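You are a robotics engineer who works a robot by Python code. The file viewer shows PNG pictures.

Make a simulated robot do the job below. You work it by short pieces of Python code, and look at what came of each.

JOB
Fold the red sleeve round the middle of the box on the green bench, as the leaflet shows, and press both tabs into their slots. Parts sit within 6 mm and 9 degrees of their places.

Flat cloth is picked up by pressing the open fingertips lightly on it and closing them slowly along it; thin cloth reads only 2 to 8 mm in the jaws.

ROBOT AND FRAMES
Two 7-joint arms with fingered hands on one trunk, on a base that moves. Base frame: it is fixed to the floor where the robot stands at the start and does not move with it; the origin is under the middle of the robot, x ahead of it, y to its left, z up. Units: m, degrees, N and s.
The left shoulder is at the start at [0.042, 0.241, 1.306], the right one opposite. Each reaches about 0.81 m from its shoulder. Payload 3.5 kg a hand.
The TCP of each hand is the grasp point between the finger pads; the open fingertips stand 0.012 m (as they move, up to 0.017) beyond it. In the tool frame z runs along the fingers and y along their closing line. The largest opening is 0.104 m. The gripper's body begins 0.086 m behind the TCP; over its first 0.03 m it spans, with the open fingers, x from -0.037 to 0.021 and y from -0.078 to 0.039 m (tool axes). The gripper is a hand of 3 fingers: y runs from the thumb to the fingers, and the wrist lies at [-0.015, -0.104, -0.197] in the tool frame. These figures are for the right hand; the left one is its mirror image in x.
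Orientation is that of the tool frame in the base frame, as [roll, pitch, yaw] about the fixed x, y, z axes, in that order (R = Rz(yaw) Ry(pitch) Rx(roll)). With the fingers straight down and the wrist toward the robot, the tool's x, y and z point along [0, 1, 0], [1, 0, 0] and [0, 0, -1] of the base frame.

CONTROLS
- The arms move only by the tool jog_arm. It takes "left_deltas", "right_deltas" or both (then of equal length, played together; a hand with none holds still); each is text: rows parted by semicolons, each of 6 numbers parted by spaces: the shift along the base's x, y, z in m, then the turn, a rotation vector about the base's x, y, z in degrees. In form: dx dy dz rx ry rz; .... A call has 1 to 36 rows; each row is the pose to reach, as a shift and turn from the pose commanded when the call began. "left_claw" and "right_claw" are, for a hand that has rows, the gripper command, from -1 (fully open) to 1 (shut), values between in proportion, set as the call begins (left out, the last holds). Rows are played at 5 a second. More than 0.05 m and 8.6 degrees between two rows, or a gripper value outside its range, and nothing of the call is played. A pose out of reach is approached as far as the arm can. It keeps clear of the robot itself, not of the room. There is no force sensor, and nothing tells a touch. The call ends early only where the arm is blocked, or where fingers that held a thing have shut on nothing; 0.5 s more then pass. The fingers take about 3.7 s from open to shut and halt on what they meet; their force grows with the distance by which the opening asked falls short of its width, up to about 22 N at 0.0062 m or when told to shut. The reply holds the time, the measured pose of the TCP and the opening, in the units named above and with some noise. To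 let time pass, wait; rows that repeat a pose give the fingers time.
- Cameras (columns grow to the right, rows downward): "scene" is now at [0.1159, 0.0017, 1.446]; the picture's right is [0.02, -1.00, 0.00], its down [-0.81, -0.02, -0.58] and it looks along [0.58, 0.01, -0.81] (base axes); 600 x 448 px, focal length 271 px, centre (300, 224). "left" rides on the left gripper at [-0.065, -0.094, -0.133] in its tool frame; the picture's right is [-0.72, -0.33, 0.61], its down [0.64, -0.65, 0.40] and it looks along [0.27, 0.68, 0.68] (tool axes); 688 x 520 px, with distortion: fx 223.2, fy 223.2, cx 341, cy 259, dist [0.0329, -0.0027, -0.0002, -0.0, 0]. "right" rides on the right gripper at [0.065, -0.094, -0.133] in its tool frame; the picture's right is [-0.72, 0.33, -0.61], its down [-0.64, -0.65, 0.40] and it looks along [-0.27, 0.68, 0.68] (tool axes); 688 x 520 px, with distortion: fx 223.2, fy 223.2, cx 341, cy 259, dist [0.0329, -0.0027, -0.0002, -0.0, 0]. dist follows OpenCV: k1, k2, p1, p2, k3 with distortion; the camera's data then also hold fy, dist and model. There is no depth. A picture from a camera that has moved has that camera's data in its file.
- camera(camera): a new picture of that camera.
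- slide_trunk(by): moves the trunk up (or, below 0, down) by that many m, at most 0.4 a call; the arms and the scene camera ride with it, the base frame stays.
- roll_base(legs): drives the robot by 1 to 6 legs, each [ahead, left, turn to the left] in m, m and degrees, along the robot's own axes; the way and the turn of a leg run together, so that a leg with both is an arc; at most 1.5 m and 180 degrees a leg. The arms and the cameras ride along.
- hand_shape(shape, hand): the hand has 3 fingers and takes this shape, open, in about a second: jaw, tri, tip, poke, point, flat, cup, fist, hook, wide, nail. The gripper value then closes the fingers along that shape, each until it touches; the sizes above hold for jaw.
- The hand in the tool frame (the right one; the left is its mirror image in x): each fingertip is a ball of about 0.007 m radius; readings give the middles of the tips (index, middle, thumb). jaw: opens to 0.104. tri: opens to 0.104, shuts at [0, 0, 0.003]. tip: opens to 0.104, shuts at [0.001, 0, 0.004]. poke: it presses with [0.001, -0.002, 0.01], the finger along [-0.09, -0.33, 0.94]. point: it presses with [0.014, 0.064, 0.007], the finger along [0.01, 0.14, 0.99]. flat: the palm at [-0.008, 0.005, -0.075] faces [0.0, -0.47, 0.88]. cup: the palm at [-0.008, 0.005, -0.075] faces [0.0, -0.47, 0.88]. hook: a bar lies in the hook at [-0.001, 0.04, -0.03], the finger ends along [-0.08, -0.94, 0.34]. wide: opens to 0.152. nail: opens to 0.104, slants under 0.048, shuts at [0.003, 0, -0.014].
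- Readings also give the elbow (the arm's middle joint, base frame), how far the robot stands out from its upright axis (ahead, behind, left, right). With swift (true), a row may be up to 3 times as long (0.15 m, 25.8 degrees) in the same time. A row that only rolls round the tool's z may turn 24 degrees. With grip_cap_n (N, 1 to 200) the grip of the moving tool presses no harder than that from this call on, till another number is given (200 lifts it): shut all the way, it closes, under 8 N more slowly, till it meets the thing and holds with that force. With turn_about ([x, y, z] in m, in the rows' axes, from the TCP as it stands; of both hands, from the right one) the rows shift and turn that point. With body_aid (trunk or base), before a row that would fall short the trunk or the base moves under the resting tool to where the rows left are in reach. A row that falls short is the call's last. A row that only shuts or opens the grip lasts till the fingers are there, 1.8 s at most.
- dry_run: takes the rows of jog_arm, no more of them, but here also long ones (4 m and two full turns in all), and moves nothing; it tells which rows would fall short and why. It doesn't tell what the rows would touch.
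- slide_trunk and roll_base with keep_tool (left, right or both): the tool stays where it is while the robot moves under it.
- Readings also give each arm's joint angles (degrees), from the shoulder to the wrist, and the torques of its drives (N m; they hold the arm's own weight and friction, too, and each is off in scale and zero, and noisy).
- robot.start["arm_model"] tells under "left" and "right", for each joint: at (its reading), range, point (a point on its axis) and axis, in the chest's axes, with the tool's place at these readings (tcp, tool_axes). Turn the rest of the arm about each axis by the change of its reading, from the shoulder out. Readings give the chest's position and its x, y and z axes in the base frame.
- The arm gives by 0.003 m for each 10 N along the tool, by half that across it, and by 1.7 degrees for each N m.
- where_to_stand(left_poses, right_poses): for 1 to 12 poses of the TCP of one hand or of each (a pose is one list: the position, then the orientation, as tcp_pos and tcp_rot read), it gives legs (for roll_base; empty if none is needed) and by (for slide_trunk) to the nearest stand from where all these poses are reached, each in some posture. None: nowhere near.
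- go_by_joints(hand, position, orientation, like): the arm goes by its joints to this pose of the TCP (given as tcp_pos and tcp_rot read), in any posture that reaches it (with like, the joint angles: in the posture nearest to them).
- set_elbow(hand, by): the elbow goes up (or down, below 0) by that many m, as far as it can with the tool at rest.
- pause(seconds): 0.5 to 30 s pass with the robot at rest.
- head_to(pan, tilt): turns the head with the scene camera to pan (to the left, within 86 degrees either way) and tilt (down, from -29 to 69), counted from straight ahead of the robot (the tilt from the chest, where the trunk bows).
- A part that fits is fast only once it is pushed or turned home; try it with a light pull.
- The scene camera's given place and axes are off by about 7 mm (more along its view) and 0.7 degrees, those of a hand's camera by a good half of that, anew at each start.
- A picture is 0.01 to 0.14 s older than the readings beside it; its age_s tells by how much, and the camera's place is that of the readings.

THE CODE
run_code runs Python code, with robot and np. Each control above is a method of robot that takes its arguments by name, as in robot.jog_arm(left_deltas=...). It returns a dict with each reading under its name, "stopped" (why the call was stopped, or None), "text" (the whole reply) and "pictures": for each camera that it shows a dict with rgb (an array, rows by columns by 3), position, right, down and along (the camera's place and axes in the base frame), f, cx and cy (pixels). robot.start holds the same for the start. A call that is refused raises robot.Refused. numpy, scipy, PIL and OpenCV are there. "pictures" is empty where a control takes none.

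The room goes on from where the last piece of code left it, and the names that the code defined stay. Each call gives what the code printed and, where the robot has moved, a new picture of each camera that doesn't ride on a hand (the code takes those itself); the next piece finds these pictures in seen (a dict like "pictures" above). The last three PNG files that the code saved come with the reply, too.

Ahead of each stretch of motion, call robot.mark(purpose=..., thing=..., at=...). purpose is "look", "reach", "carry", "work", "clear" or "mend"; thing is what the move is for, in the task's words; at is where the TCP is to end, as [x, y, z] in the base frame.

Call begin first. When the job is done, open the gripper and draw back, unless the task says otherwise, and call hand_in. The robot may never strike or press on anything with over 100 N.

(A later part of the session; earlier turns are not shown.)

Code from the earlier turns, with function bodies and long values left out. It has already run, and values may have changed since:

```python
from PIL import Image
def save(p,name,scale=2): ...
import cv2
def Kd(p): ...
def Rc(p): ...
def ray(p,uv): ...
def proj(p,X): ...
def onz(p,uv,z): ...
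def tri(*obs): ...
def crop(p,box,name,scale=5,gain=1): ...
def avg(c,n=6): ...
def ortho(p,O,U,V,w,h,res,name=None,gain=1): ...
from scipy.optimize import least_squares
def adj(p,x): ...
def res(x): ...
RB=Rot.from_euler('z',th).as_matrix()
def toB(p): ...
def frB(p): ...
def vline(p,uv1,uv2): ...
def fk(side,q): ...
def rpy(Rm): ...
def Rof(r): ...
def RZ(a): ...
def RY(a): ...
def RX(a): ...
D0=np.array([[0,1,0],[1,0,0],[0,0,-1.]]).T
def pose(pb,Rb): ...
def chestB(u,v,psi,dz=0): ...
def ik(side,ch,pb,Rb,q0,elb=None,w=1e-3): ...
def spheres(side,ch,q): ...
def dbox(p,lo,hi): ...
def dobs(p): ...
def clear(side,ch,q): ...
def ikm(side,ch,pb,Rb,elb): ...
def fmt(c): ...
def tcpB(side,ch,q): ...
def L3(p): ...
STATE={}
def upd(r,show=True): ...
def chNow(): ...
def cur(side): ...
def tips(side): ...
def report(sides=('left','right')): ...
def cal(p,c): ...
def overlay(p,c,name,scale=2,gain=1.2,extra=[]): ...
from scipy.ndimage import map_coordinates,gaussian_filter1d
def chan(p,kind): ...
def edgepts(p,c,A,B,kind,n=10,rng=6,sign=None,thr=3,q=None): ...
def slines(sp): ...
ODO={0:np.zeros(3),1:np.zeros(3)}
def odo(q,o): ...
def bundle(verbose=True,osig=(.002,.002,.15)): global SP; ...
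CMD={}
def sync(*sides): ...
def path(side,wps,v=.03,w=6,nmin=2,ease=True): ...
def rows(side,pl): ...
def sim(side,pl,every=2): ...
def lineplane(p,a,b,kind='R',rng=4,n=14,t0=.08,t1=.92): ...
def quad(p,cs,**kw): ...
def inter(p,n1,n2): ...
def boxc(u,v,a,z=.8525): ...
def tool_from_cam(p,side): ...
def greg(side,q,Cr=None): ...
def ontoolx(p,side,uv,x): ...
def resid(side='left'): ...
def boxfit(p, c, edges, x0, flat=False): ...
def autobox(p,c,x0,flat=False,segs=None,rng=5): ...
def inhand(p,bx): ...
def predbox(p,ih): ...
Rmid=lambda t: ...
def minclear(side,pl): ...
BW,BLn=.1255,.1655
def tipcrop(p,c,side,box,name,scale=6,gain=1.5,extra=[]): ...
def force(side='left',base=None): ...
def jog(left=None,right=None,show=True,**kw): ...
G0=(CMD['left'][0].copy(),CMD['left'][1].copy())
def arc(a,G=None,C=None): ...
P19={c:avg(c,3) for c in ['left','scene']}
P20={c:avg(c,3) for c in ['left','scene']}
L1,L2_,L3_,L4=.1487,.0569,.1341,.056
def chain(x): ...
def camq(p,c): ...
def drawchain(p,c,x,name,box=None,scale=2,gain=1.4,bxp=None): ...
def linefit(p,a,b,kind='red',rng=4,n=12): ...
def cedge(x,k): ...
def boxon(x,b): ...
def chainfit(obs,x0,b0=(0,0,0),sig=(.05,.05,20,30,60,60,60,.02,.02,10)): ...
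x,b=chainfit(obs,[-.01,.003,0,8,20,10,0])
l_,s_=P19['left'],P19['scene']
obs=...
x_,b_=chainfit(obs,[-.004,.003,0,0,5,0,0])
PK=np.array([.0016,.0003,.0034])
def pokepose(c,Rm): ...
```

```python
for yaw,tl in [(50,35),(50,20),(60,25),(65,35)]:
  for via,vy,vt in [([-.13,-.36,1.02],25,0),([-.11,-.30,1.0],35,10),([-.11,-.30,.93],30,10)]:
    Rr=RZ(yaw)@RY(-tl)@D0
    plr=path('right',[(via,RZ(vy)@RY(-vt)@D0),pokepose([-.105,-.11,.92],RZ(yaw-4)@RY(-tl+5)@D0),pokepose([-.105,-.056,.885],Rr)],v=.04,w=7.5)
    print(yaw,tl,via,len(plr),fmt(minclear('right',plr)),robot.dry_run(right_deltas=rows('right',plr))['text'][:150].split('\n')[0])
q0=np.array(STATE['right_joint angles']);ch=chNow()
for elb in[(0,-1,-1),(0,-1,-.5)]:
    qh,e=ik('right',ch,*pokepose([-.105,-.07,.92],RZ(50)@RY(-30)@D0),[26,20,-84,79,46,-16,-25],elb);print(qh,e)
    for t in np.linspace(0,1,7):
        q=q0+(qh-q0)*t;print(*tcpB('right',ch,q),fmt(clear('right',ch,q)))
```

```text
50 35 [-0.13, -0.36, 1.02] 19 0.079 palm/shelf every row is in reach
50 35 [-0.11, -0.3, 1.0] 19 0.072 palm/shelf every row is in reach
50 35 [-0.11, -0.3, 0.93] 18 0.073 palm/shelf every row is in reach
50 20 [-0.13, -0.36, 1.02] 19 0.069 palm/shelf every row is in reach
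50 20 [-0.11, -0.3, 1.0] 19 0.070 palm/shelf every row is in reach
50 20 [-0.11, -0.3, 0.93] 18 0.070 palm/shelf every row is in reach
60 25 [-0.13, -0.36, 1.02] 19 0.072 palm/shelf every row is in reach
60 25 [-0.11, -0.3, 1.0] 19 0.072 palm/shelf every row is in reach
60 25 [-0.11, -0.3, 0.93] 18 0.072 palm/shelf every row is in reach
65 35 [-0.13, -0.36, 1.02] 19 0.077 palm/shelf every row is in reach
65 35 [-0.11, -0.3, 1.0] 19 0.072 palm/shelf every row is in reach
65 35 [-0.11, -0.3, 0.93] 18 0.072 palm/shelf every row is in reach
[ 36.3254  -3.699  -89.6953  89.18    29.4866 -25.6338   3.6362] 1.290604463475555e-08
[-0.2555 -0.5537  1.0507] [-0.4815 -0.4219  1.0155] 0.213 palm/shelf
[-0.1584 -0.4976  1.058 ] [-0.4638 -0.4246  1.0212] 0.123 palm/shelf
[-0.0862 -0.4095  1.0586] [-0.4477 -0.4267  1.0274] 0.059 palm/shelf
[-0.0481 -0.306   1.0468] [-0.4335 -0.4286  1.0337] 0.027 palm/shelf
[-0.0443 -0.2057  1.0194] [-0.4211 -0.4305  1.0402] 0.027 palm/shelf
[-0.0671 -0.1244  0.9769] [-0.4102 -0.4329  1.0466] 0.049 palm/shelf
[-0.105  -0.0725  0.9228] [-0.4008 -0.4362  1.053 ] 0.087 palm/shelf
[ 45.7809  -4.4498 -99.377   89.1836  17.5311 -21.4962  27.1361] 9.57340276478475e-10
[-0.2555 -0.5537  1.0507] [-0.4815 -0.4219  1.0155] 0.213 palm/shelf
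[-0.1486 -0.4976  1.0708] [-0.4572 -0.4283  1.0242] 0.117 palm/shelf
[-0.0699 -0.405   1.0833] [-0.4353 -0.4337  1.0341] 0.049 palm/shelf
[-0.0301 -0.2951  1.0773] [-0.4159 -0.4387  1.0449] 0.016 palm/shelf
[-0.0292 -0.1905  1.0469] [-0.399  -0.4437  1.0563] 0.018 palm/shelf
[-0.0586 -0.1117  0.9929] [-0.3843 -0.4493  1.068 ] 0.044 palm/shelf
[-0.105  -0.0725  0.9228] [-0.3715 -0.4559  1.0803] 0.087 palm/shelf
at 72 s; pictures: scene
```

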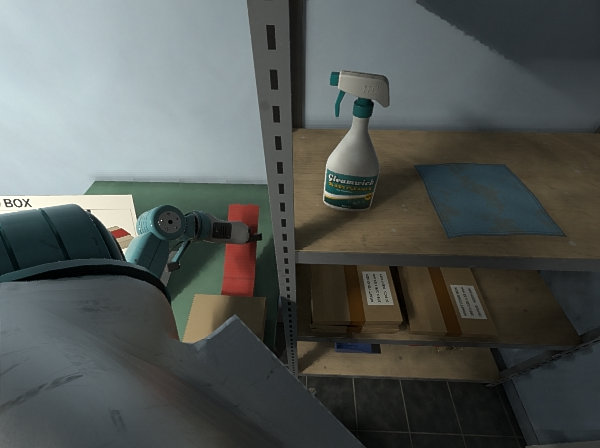

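```python
robot.mark(purpose='mend',thing='box',at=L3(frB([-.10,-.056,.864])))
r=upd(robot.hand_shape(shape='poke',hand='right'),False);print(STATE['right_fingertips'],STATE['left_width'])
Rr=RZ(55)@RY(-35)@D0
plr=path('right',[([-.115,-.31,1.0],RZ(33)@RY(-9)@D0),pokepose([-.105,-.11,.92],RZ(51)@RY(-30)@D0),pokepose([-.102,-.056,.885],Rr)],v=.04,w=7.5)
n=len(plr);s_=np.minimum(1,np.arange(1,n+1)/(n-4));s_=s_*s_*(3-2*s_)
pll=[arc(40-30*t) for t in s_]
t_=robot.dry_run(right_deltas=rows('right',plr),left_deltas=rows('left',pll))['text'];print(t_);assert t_.startswith('every')
r=jog(left=pll,right=plr);RESR=resid('right');print(STATE['right_fingertips'],RESR)
P21={c:avg(c,3) for c in ['left','scene','right']}
x=[-.006,.002,0,1,7,2,0]
drawchain(P21['left'],'left',x,'b.png',bxp=(-.0707,.0033,-.2,.856));drawchain(P21['right'],'right',x,'a.png',bxp=(-.0707,.0033,-.2,.856))
```

```text
[[0.0003, 0.0062, 0.0053], [-0.0086, -0.0036, -0.0448], [0.0094, 0.0015, -0.0384]] 0.0635
every row is in reach
left fingertips at the last pose, as now bent (base frame): [[0.73, -0.076, 0.838], [0.715, -0.036, 0.895], [0.704, -0.002, 0.838]]
right fingertips at the last pose, as now bent (base frame): [[0.491, -0.175, 0.887], [0.491, -0.213, 0.922], [0.475, -0.199, 0.919]]
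t 77.5 base [-0.433  -0.1576] -39.6 chest [-0.4178 -0.1719  1.3057]
left tcp [ 0.1603 -0.      0.8362] y [-0.004 -1.    -0.007] z [ 0.175  0.006 -0.984] w 0.0635 
   q [-0.1, 29.5, 32.5, 78.4, 62.8, -80.1, -90.4] tau [5.64, 9.32, 2.53, 4.16, 0.58, 0.06, -0.07] 
   elbow [-0.1388  0.1189  1.0524] 0.054 fore/leaf tips [[0.1592, -0.0399, 0.8392], [0.1589, 0.0026, 0.8951], [0.1594, 0.0391, 0.8393]]
right tcp [-0.1034 -0.0605  0.886 ] y [0.472 0.668 0.575] z [ 0.334  0.468 -0.818] w 0.0003 
   q [32.9, -5.6, -89.9, 76.2, 66.0, -13.7, -38.3] tau [6.44, -6.62, 3.1, 4.65, 0.27, 0.7, 0.0] 
   elbow [-0.4067 -0.4163  1.0475] 0.090 palm/shelf tips [[-0.1052, -0.0576, 0.8837], [-0.1139, -0.09, 0.9224], [-0.1234, -0.0776, 0.9174]]
[[0.0032, -0.0002, 0.0027], [-0.0085, -0.0038, -0.0471], [0.0064, -0.0028, -0.0403]] [-0.5   0.4  -0.16 -0.03  0.14 -0.01  0.  ]
at 77 s; pictures: scene, b.png, a.png
```

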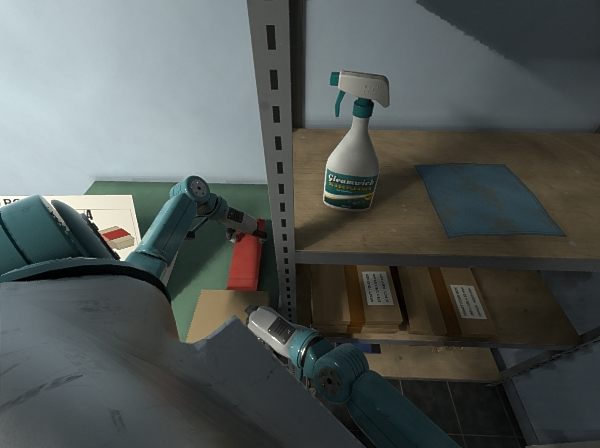

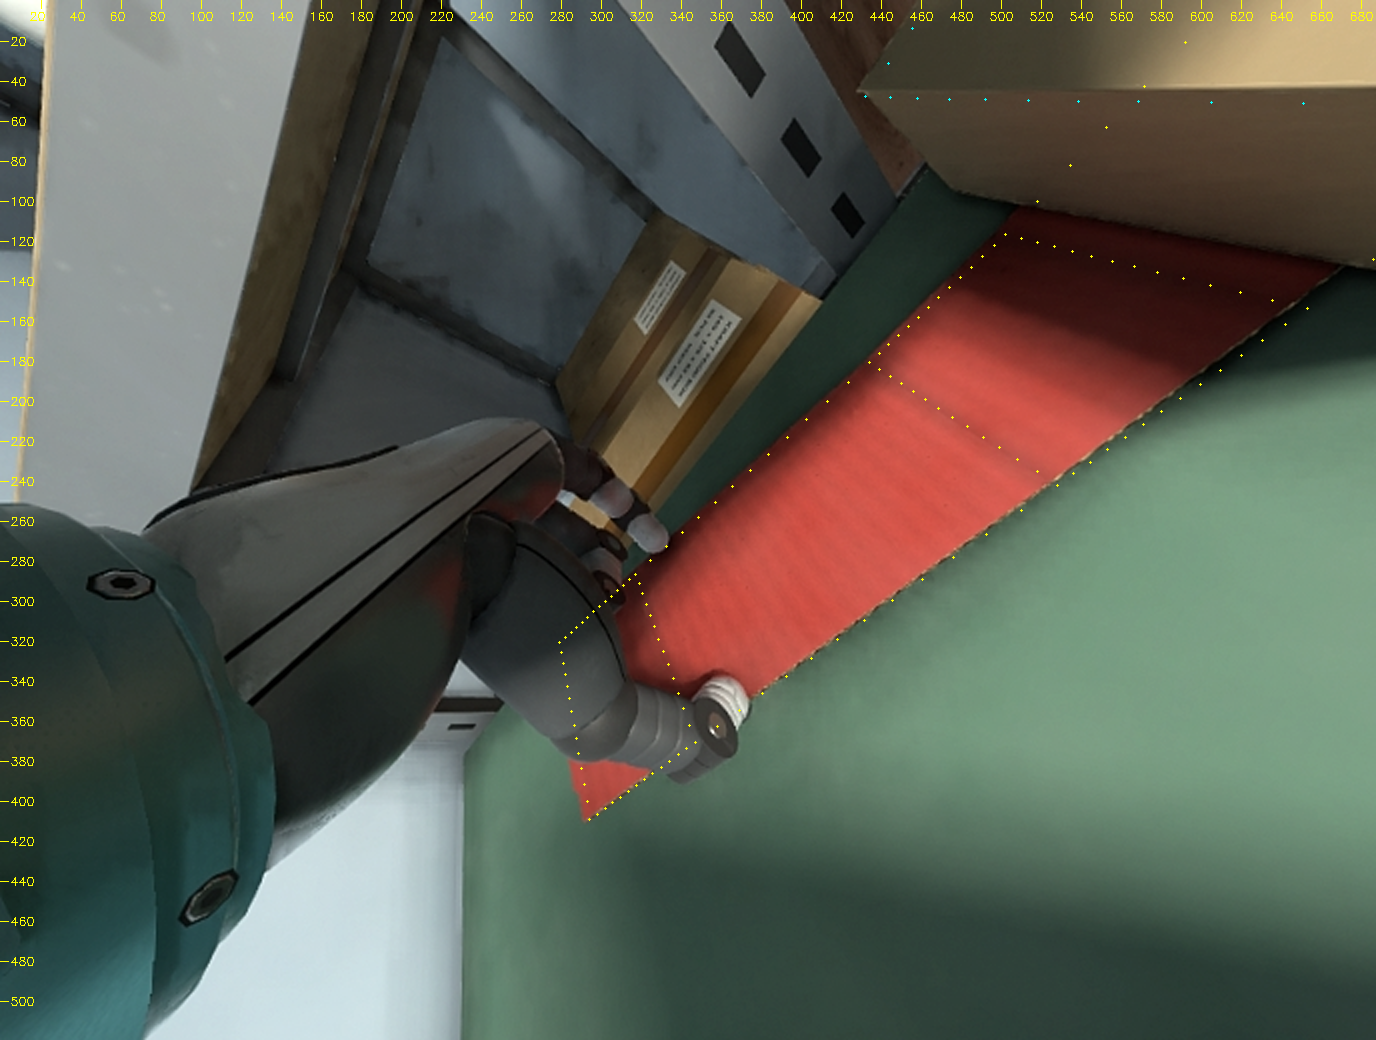

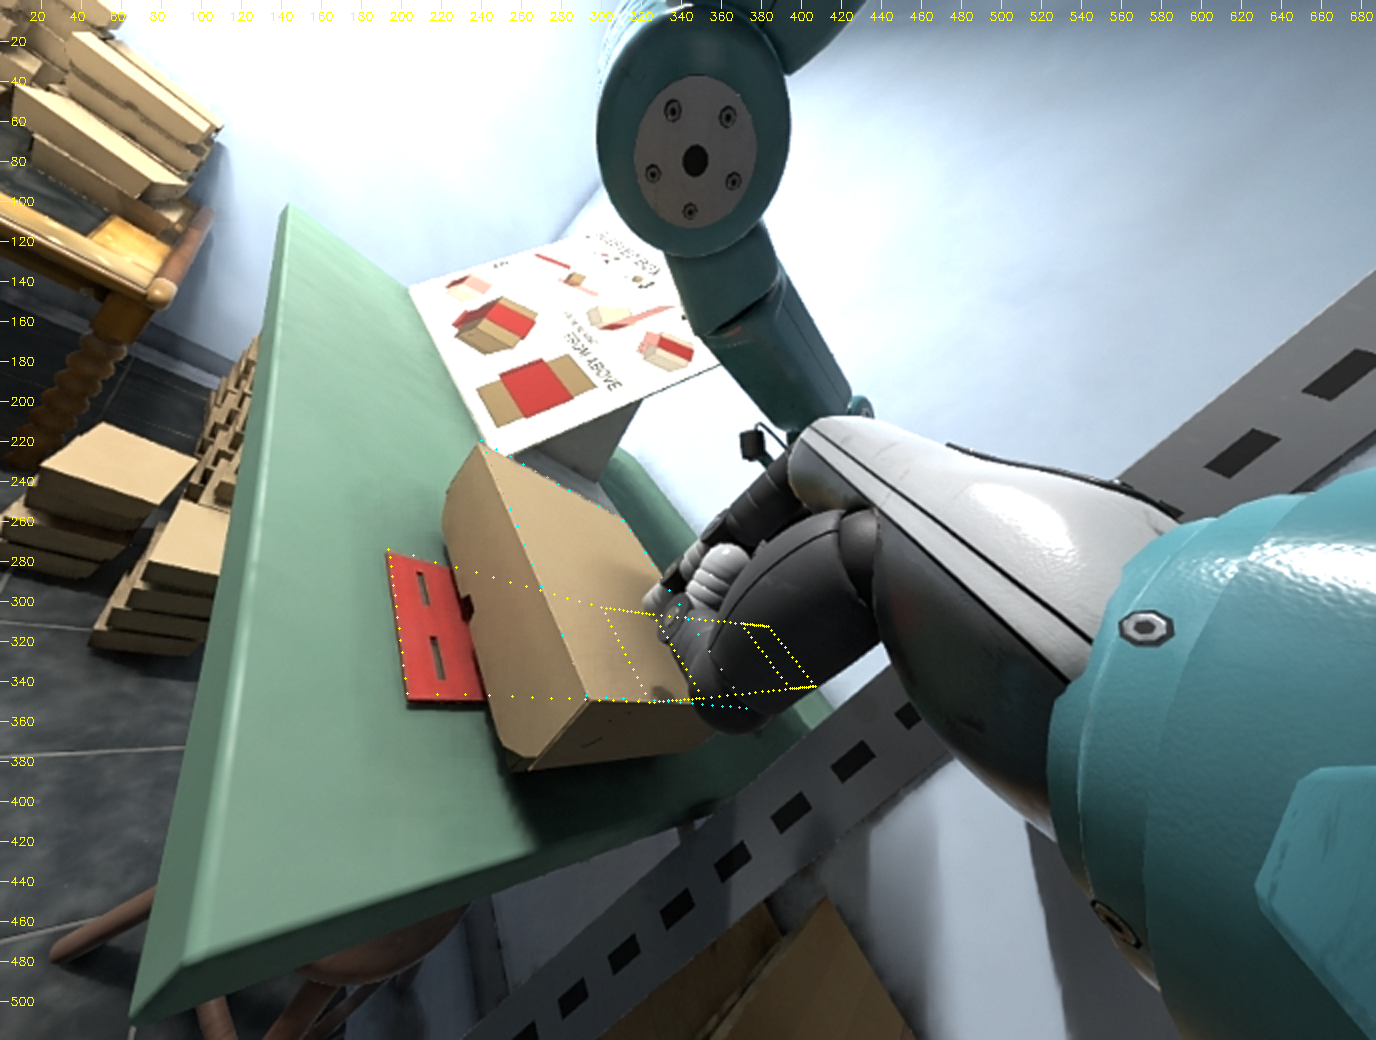

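```python
robot.mark(purpose='work',thing='box',at=L3(frB([-.102,-.056,.861])))
d=np.array([.002,.002,.859-.8837])
plr=path('right',[(CMD['right'][0]+d+[0,0,.008],None),(CMD['right'][0]+d,None)],v=.007)
r=jog(right=plr);print(resid('right'),force('right',RESR),STATE['right_fingertips'],STATE['left_width'])
P22={c:avg(c,4) for c in ['left','right']}
x=[-.005,.001,0,0,8,2,0]
drawchain(P22['left'],'left',x,'b.png',bxp=(-.0715,.001,0,.856));drawchain(P22['right'],'right',x,'a.png',(170,200,400,400),5,1,bxp=(-.0715,.001,0,.856))
```

```text
t 79.2 base [-0.433  -0.1576] -39.6 chest [-0.4165 -0.1712  1.3059]
right tcp [-0.1    -0.0582  0.8622] y [0.472 0.669 0.574] z [ 0.331  0.469 -0.819] w 0.0003 
   q [31.7, -7.6, -90.3, 69.4, 85.5, -11.9, -59.3] tau [5.18, -6.33, 2.44, 3.64, 0.06, 0.15, 0.05] 
   elbow [-0.4031 -0.4023  1.0434] 0.087 palm/shelf tips [[-0.1016, -0.0567, 0.8598], [-0.1104, -0.0877, 0.8986], [-0.1199, -0.0753, 0.8936]]
[-1.58  1.08 -0.6  -0.99 -0.1  -0.31  0.05] [-0.6 -1.5  3.2] [[0.0022, -0.0011, 0.0021], [-0.0085, -0.0038, -0.0471], [0.0064, -0.0028, -0.0403]] 0.0635
at 79 s; pictures: scene, b.png, a.png
```

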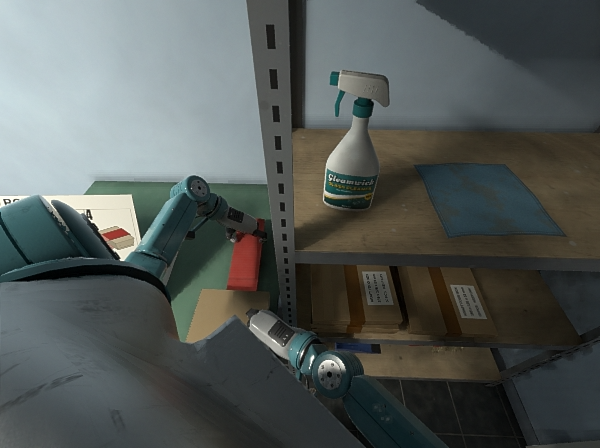

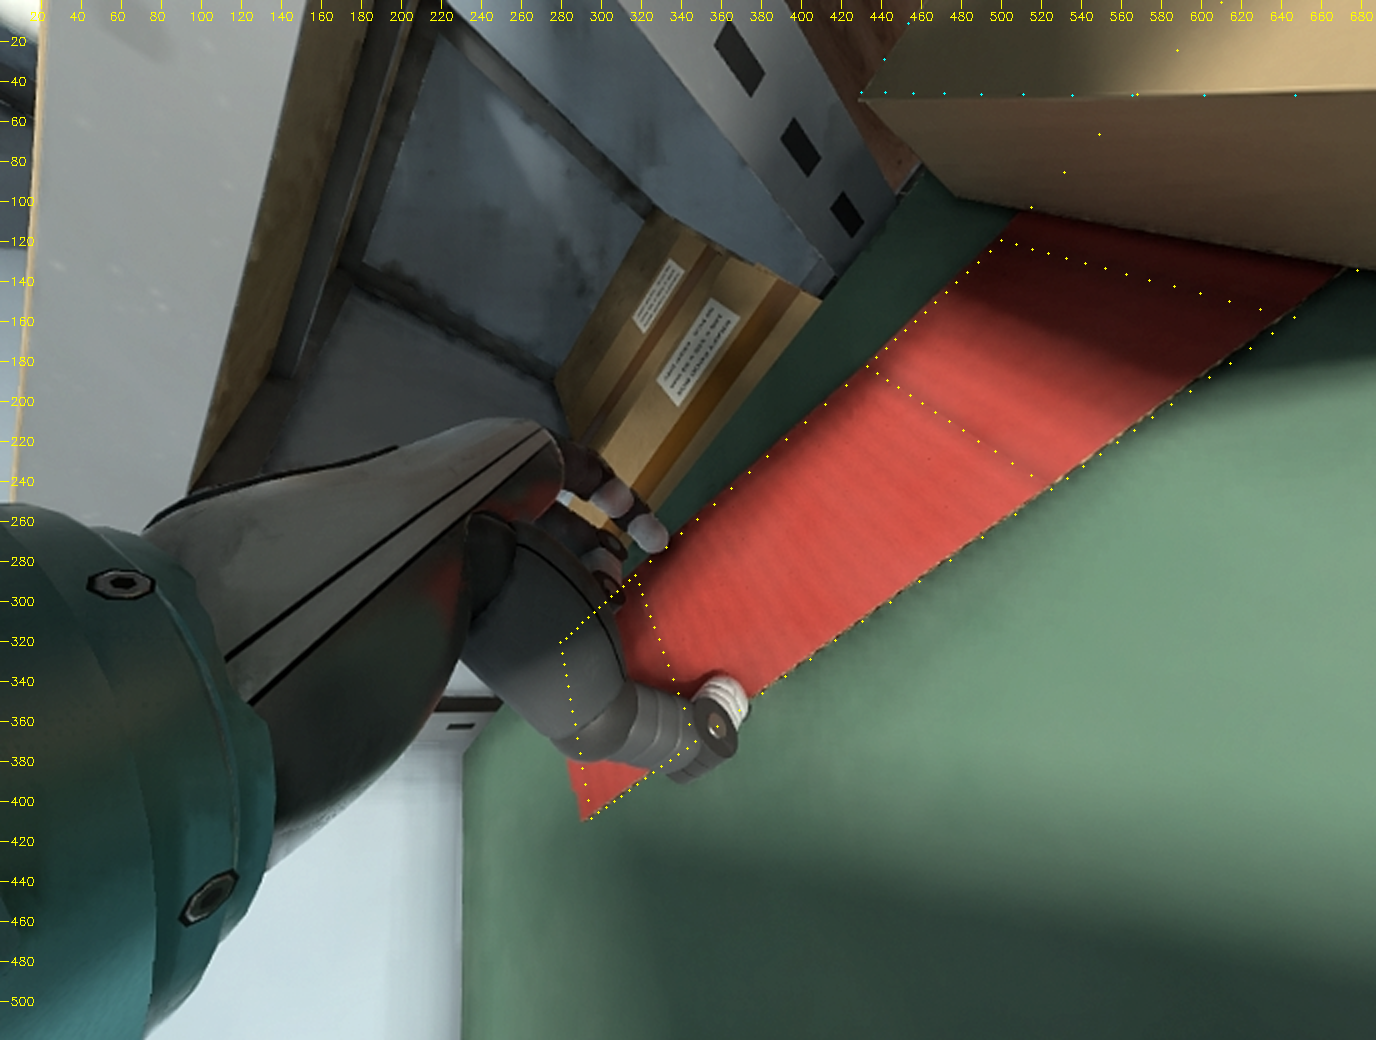

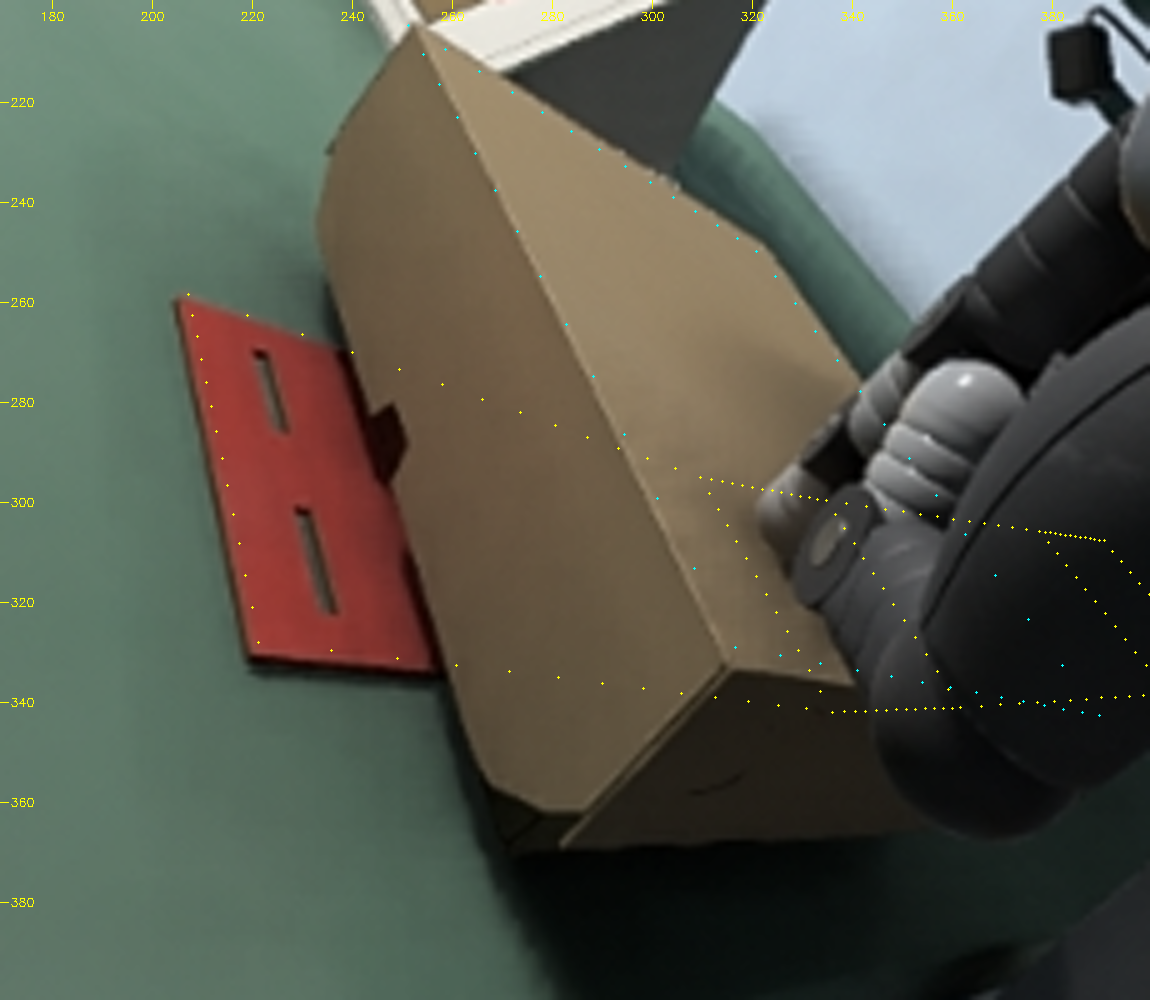

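```python
N0=np.array([.1632,G0[0][1],.8012]);NT=G0[1].T@(N0-G0[0])
C1=np.array([-.005,N0[1],.8012]);Rad=N0[0]-C1[0]
def arc2(a,roll=None,dr=0):
    roll=a if roll is None else roll;Rm=RY(-roll)@G0[1]
    return (C1+RY(-a)@[Rad-dr,0,0]-Rm@NT,Rm)
robot.mark(purpose='work',thing='red sleeve',at=L3(frB(arc2(100,85)[0])))
aa=[12,15.5,20,26,32,38,44,49.5,53,55]
pll=[arc2(a,a,.0006+.0012*min(1,(a-10)/25)) for a in aa]
plr=[(CMD['right'][0]+[0,.0004*min(1,(i+1)/3),-.001*min(1,(i+1)/3)],CMD['right'][1]) for i in range(len(aa))]
t_=robot.dry_run(right_deltas=rows('right',plr),left_deltas=rows('left',pll))['text'];assert t_.startswith('every'),t_
r=jog(left=pll,right=plr);print(force('left'),force('right',RESR))
P23={c:avg(c,3) for c in ['left','right']}
x=[-.005,.001,0,0,48,10,0]
drawchain(P23['left'],'left',x,'b.png',bxp=(-.0715,.001,0,.856));drawchain(P23['right'],'right',x,'a.png',gain=1,bxp=(-.0715,.001,0,.856))
```

```text
STOPPED stopped in row 6 (left hand): the held thing left the tool; the commanded pose is now the measured one
{'stopped in row 6 (left hand)': 'the held thing left the tool; the commanded pose is now the measured one'}
t 81.2 base [-0.433  -0.1576] -39.6 chest [-0.4164 -0.1711  1.3059]
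left tcp [0.1292 0.0018 0.9035] y [-0.003 -1.    -0.003] z [ 0.585  0.    -0.811] w 0.0316 
   q [-18.5, 16.1, 42.3, 111.4, 61.6, -67.2, -97.0] tau [1.66, 7.01, 2.44, 4.54, 0.52, 0.42, 0.04] 
   elbow [-0.2498  0.1351  1.0336] 0.067 palm/shelf tips [[0.1194, -0.0188, 0.9133], [0.1088, 0.0063, 0.9477], [0.1187, 0.0263, 0.9146]]
right tcp [-0.1004 -0.057   0.8623] y [0.473 0.67  0.572] z [ 0.33   0.467 -0.82 ] w 0.0003 
   q [31.6, -7.7, -90.3, 69.1, 85.8, -11.9, -59.7] tau [5.77, -5.69, 2.56, 4.06, 0.08, 0.21, 0.1] 
   elbow [-0.4039 -0.4019  1.0408] 0.087 palm/shelf tips [[-0.1007, -0.0544, 0.8607], [-0.1108, -0.0865, 0.8988], [-0.1203, -0.074, 0.8938]]
[-1.2  1.1  0.5] [1.7 1.6 0.6]
at 82 s; pictures: scene, b.png, a.png
```

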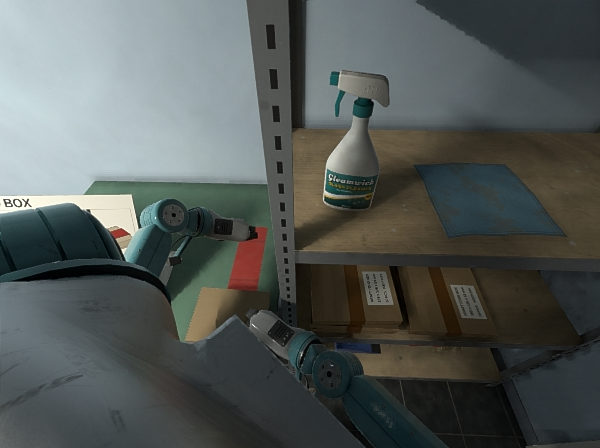

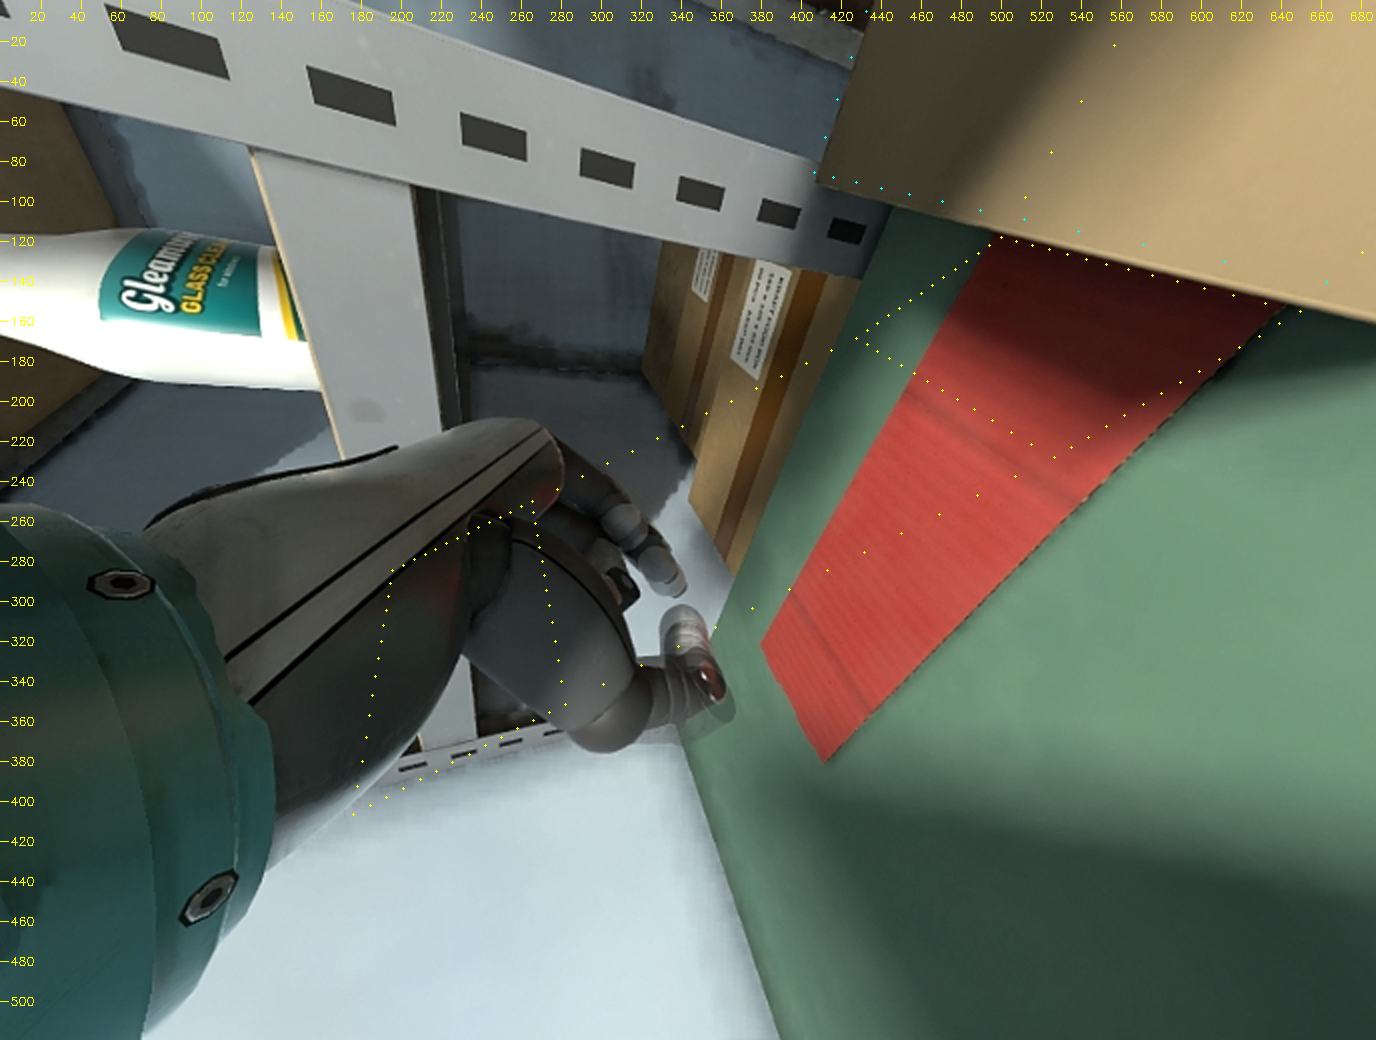

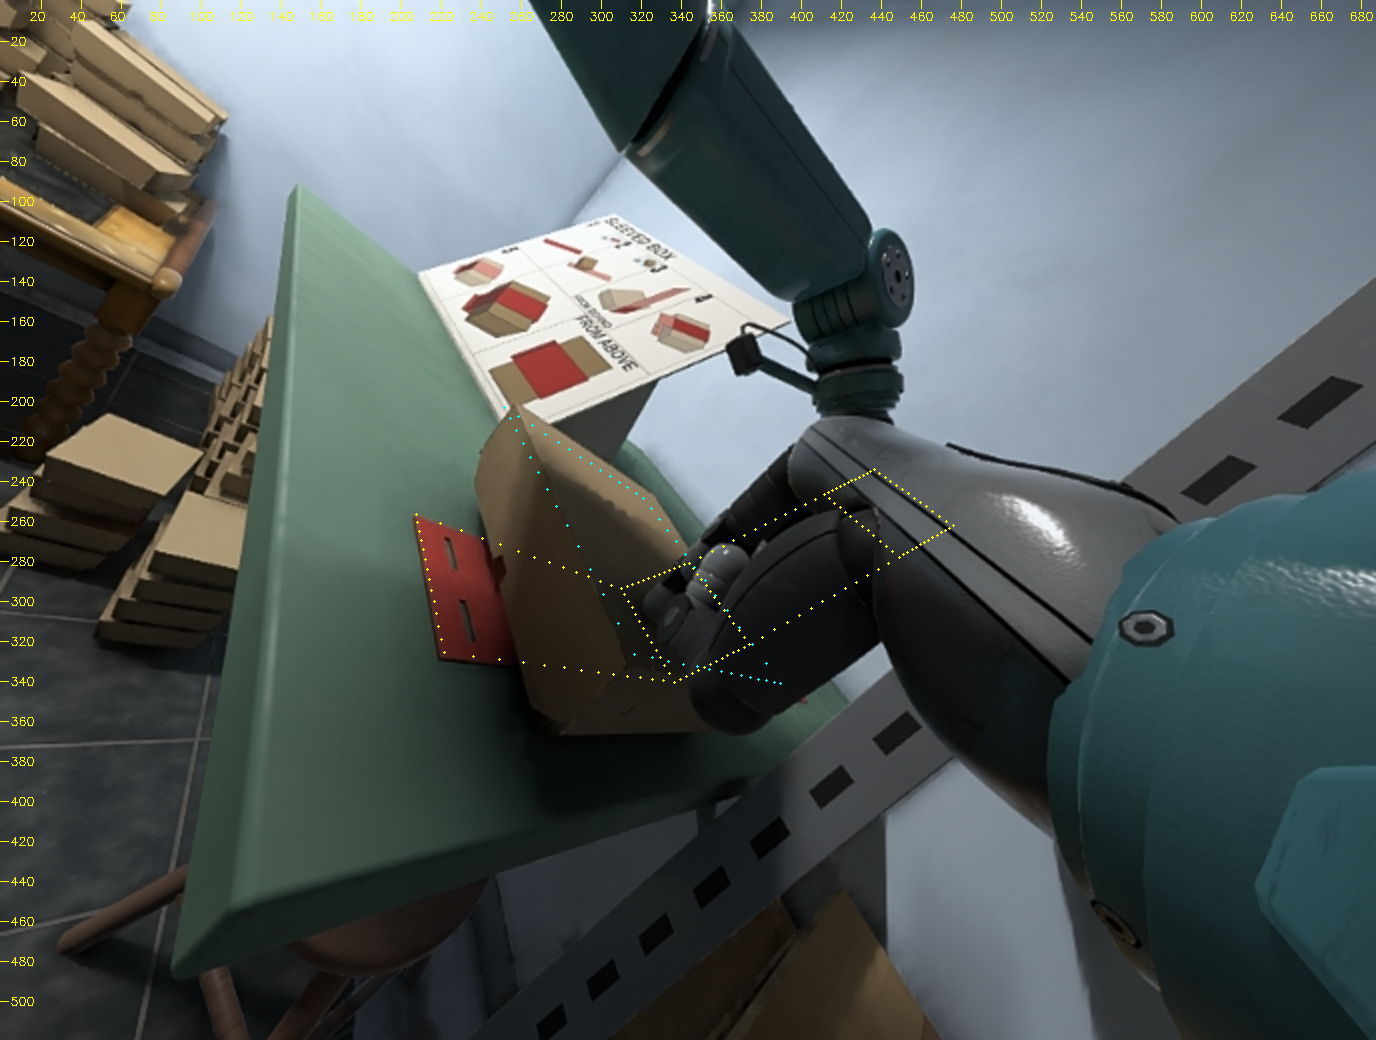

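```python
P24={c:avg(c,6) for c in ['right','scene','left']}
x=[-.005,.001,0,0,0,0,0]
drawchain(P24['right'],'right',x,'a.png',(170,180,400,400),5,2,bxp=(-.0715,.001,0,.856))
drawchain(P24['scene'],'scene',x,'b.png',(170,210,300,350),7,1.6,bxp=(-.0715,.001,0,.856))
crop(P24['left'],(270,200,400,400),'c.png',6,2.2)
```

```text
at 82 s; pictures: a.png, b.png, c.png
```

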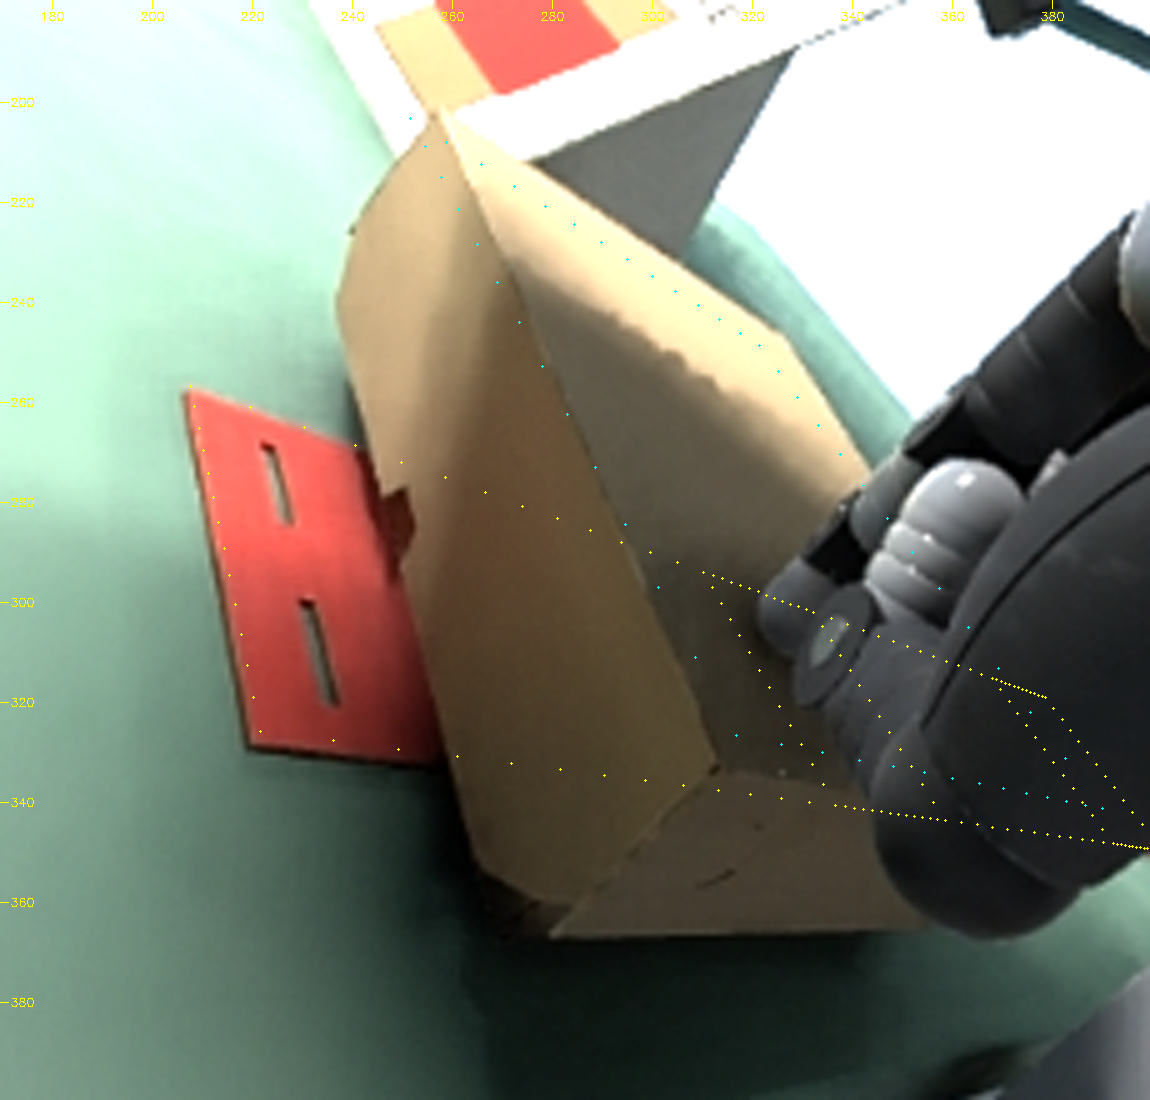

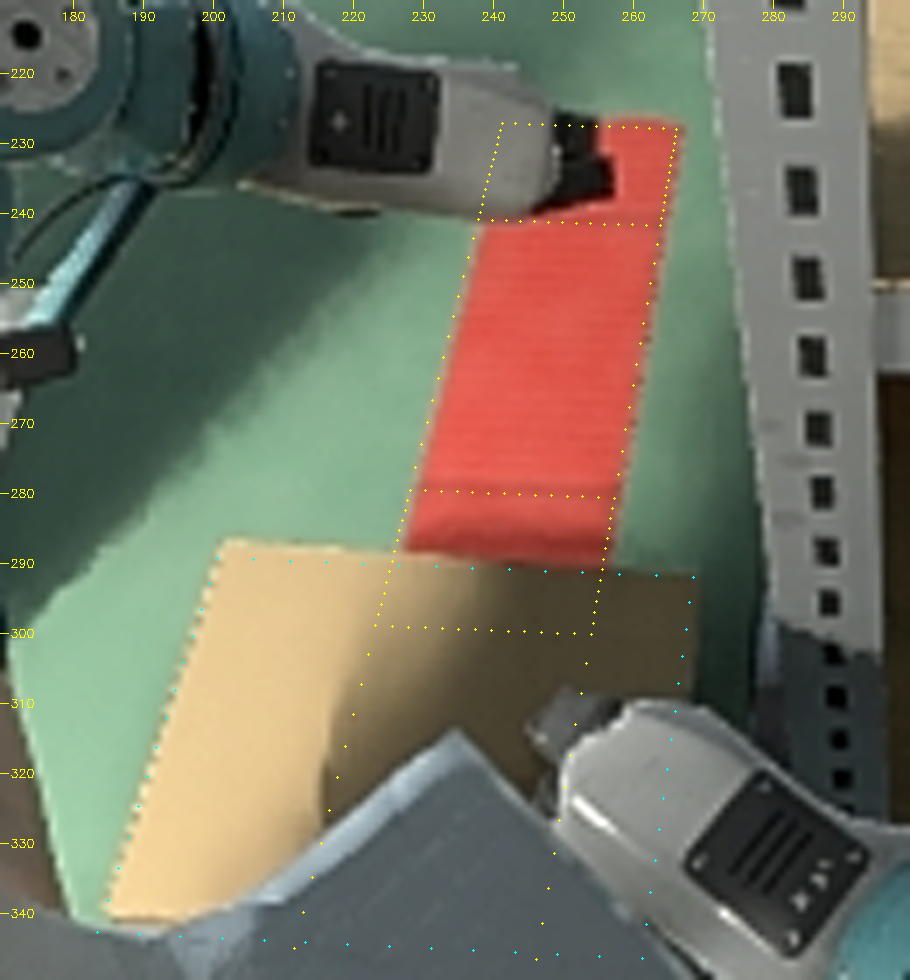

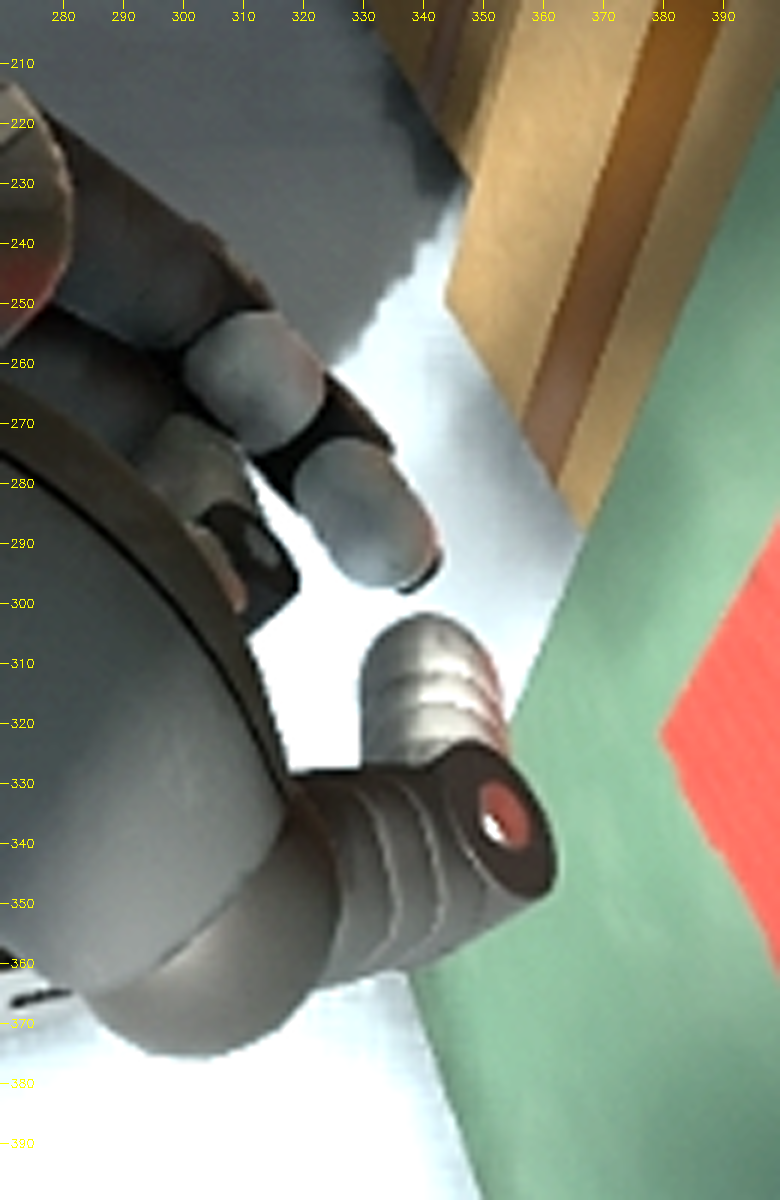

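```python
def flatfit(p,c,segsL,segsR,x0,z=.8025):
    q=camq(p,c);o={}
    for k,(u0,u1),s in(('L',segsL,1),('R',segsR,-1)):
        T=lambda u:np.array([x0[0],x0[1],z])+RZ(x0[2])@[u,s*.04,0]
        e=edgepts(p,c,T(u0),T(u1),'red',n=14,rng=7,q=q);W_=np.array([toB(onz(q,uv,z)) for uv in e]);o[k]=np.polyfit(W_[:,0],W_[:,1],1)
    return o
o=flatfit(P24['left'],'left',(.03,.24),(.03,.24),[-.005,.001,0],.8035);print(o)
vc=(np.polyval(o['L'],.21)+np.polyval(o['R'],.21))/2;yw=np.degrees((o['L'][0]+o['R'][0])/2);print(vc,yw)
Rp=RZ(-90+yw)@D0
robot.mark(purpose='mend',thing='red sleeve',at=L3(frB([.21,vc,.805])))
pll=path('left',[([.2,vc,.85],RY(-6)@Rp),([.21,vc,.815],Rp)],v=.012,w=3.5)
pr=CMD['right'][0]
plr=path('right',[(pr+[0,.002,.009],None),(pr+[.004,.03,.011],None),(pr+[.005,.036,.005],None)],v=.005,nmin=len(pll))
print(len(pll),len(plr),minclear('left',pll))
n=max(len(pll),len(plr));pll+=[pll[-1]]*(n-len(pll));plr+=[plr[-1]]*(n-len(plr))
t_=robot.dry_run(right_deltas=rows('right',plr),left_deltas=rows('left',pll))['text'];assert t_.startswith('every'),t_
test=[pll[-1],([.21,vc,.80],Rp)]+[(C1+RY(-a)@[.215,0,.004],RY(-a)@Rp) for a in range(8,97,8)]
print(robot.dry_run(left_deltas=rows('left',[(np.array(a),b) for a,b in test]))['text'])
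assert minclear('left',pll)[0]>.035
r=jog(left=pll,right=plr,left_claw=-.32);RES0=resid();RESR=resid('right');print(STATE['left_fingertips'])
P25={c:avg(c,4) for c in ['right','left']}
x=[-.005,.001,yw,0,0,0,0]
drawchain(P25['right'],'right',x,'a.png',(170,180,400,400),5,1.3,bxp=(-.0715,.001,0,.856))
tipcrop(P25['left'],'left','left',(280,225,420,410),'b.png',6,1.5,[[.21,vc+.04,.8025],[.21,vc-.04,.8025]])
```

```text
{'L': array([-0.0052,  0.0384]), 'R': array([-0.0077, -0.0412])}
-0.0027486040089459637 -0.3687439199588347
14 14 (np.float64(0.054), 'fore', 'leaf')
every row is in reach
left fingertips at the last pose, as now bent (base frame): [[0.526, -0.112, 1.008], [0.489, -0.113, 1.018], [0.518, -0.092, 1.01]]
{'right hand out of reach, approached as far as the arm can': "row 14 (row 14: the arm would meet the robot's body; short by 0.004 m and 0.0 degrees)"}
t 86.1 base [-0.433  -0.1576] -39.6 chest [-0.4164 -0.1711  1.3062]
left tcp [ 0.2085 -0.0026  0.8156] y [-0.011 -1.     0.   ] z [ 0.003 -0.    -1.   ] w 0.0691 
   q [24.5, 38.2, 19.8, 39.9, 63.2, -81.0, -99.7] tau [8.48, 10.17, 1.68, 4.26, 0.44, -0.05, -0.04] 
   elbow [-0.0427  0.0814  1.0988] 0.060 palm/bench tips [[0.2077, -0.0441, 0.8136], [0.2177, 0.0019, 0.8634], [0.2101, 0.0397, 0.8141]]
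right tcp [-0.0963 -0.0242  0.8707] y [0.473 0.67  0.572] z [ 0.33   0.467 -0.82 ] w 0.0003 
   q [42.8, -15.0, -108.1, 65.6, 124.3, 2.0, -79.4] tau [6.74, -6.55, 4.19, 3.85, 0.05, 0.18, 0.1] 
   elbow [-0.3552 -0.3991  1.0796] 0.096 palm/bench tips [[-0.0966, -0.0216, 0.8691], [-0.1067, -0.0537, 0.9072], [-0.1162, -0.0412, 0.9022]]
[[-0.0004, 0.0415, 0.002], [0.0093, -0.0046, -0.0478], [0.0012, -0.0423, 0.0015]]
at 86 s; pictures: scene, a.png, b.png
```

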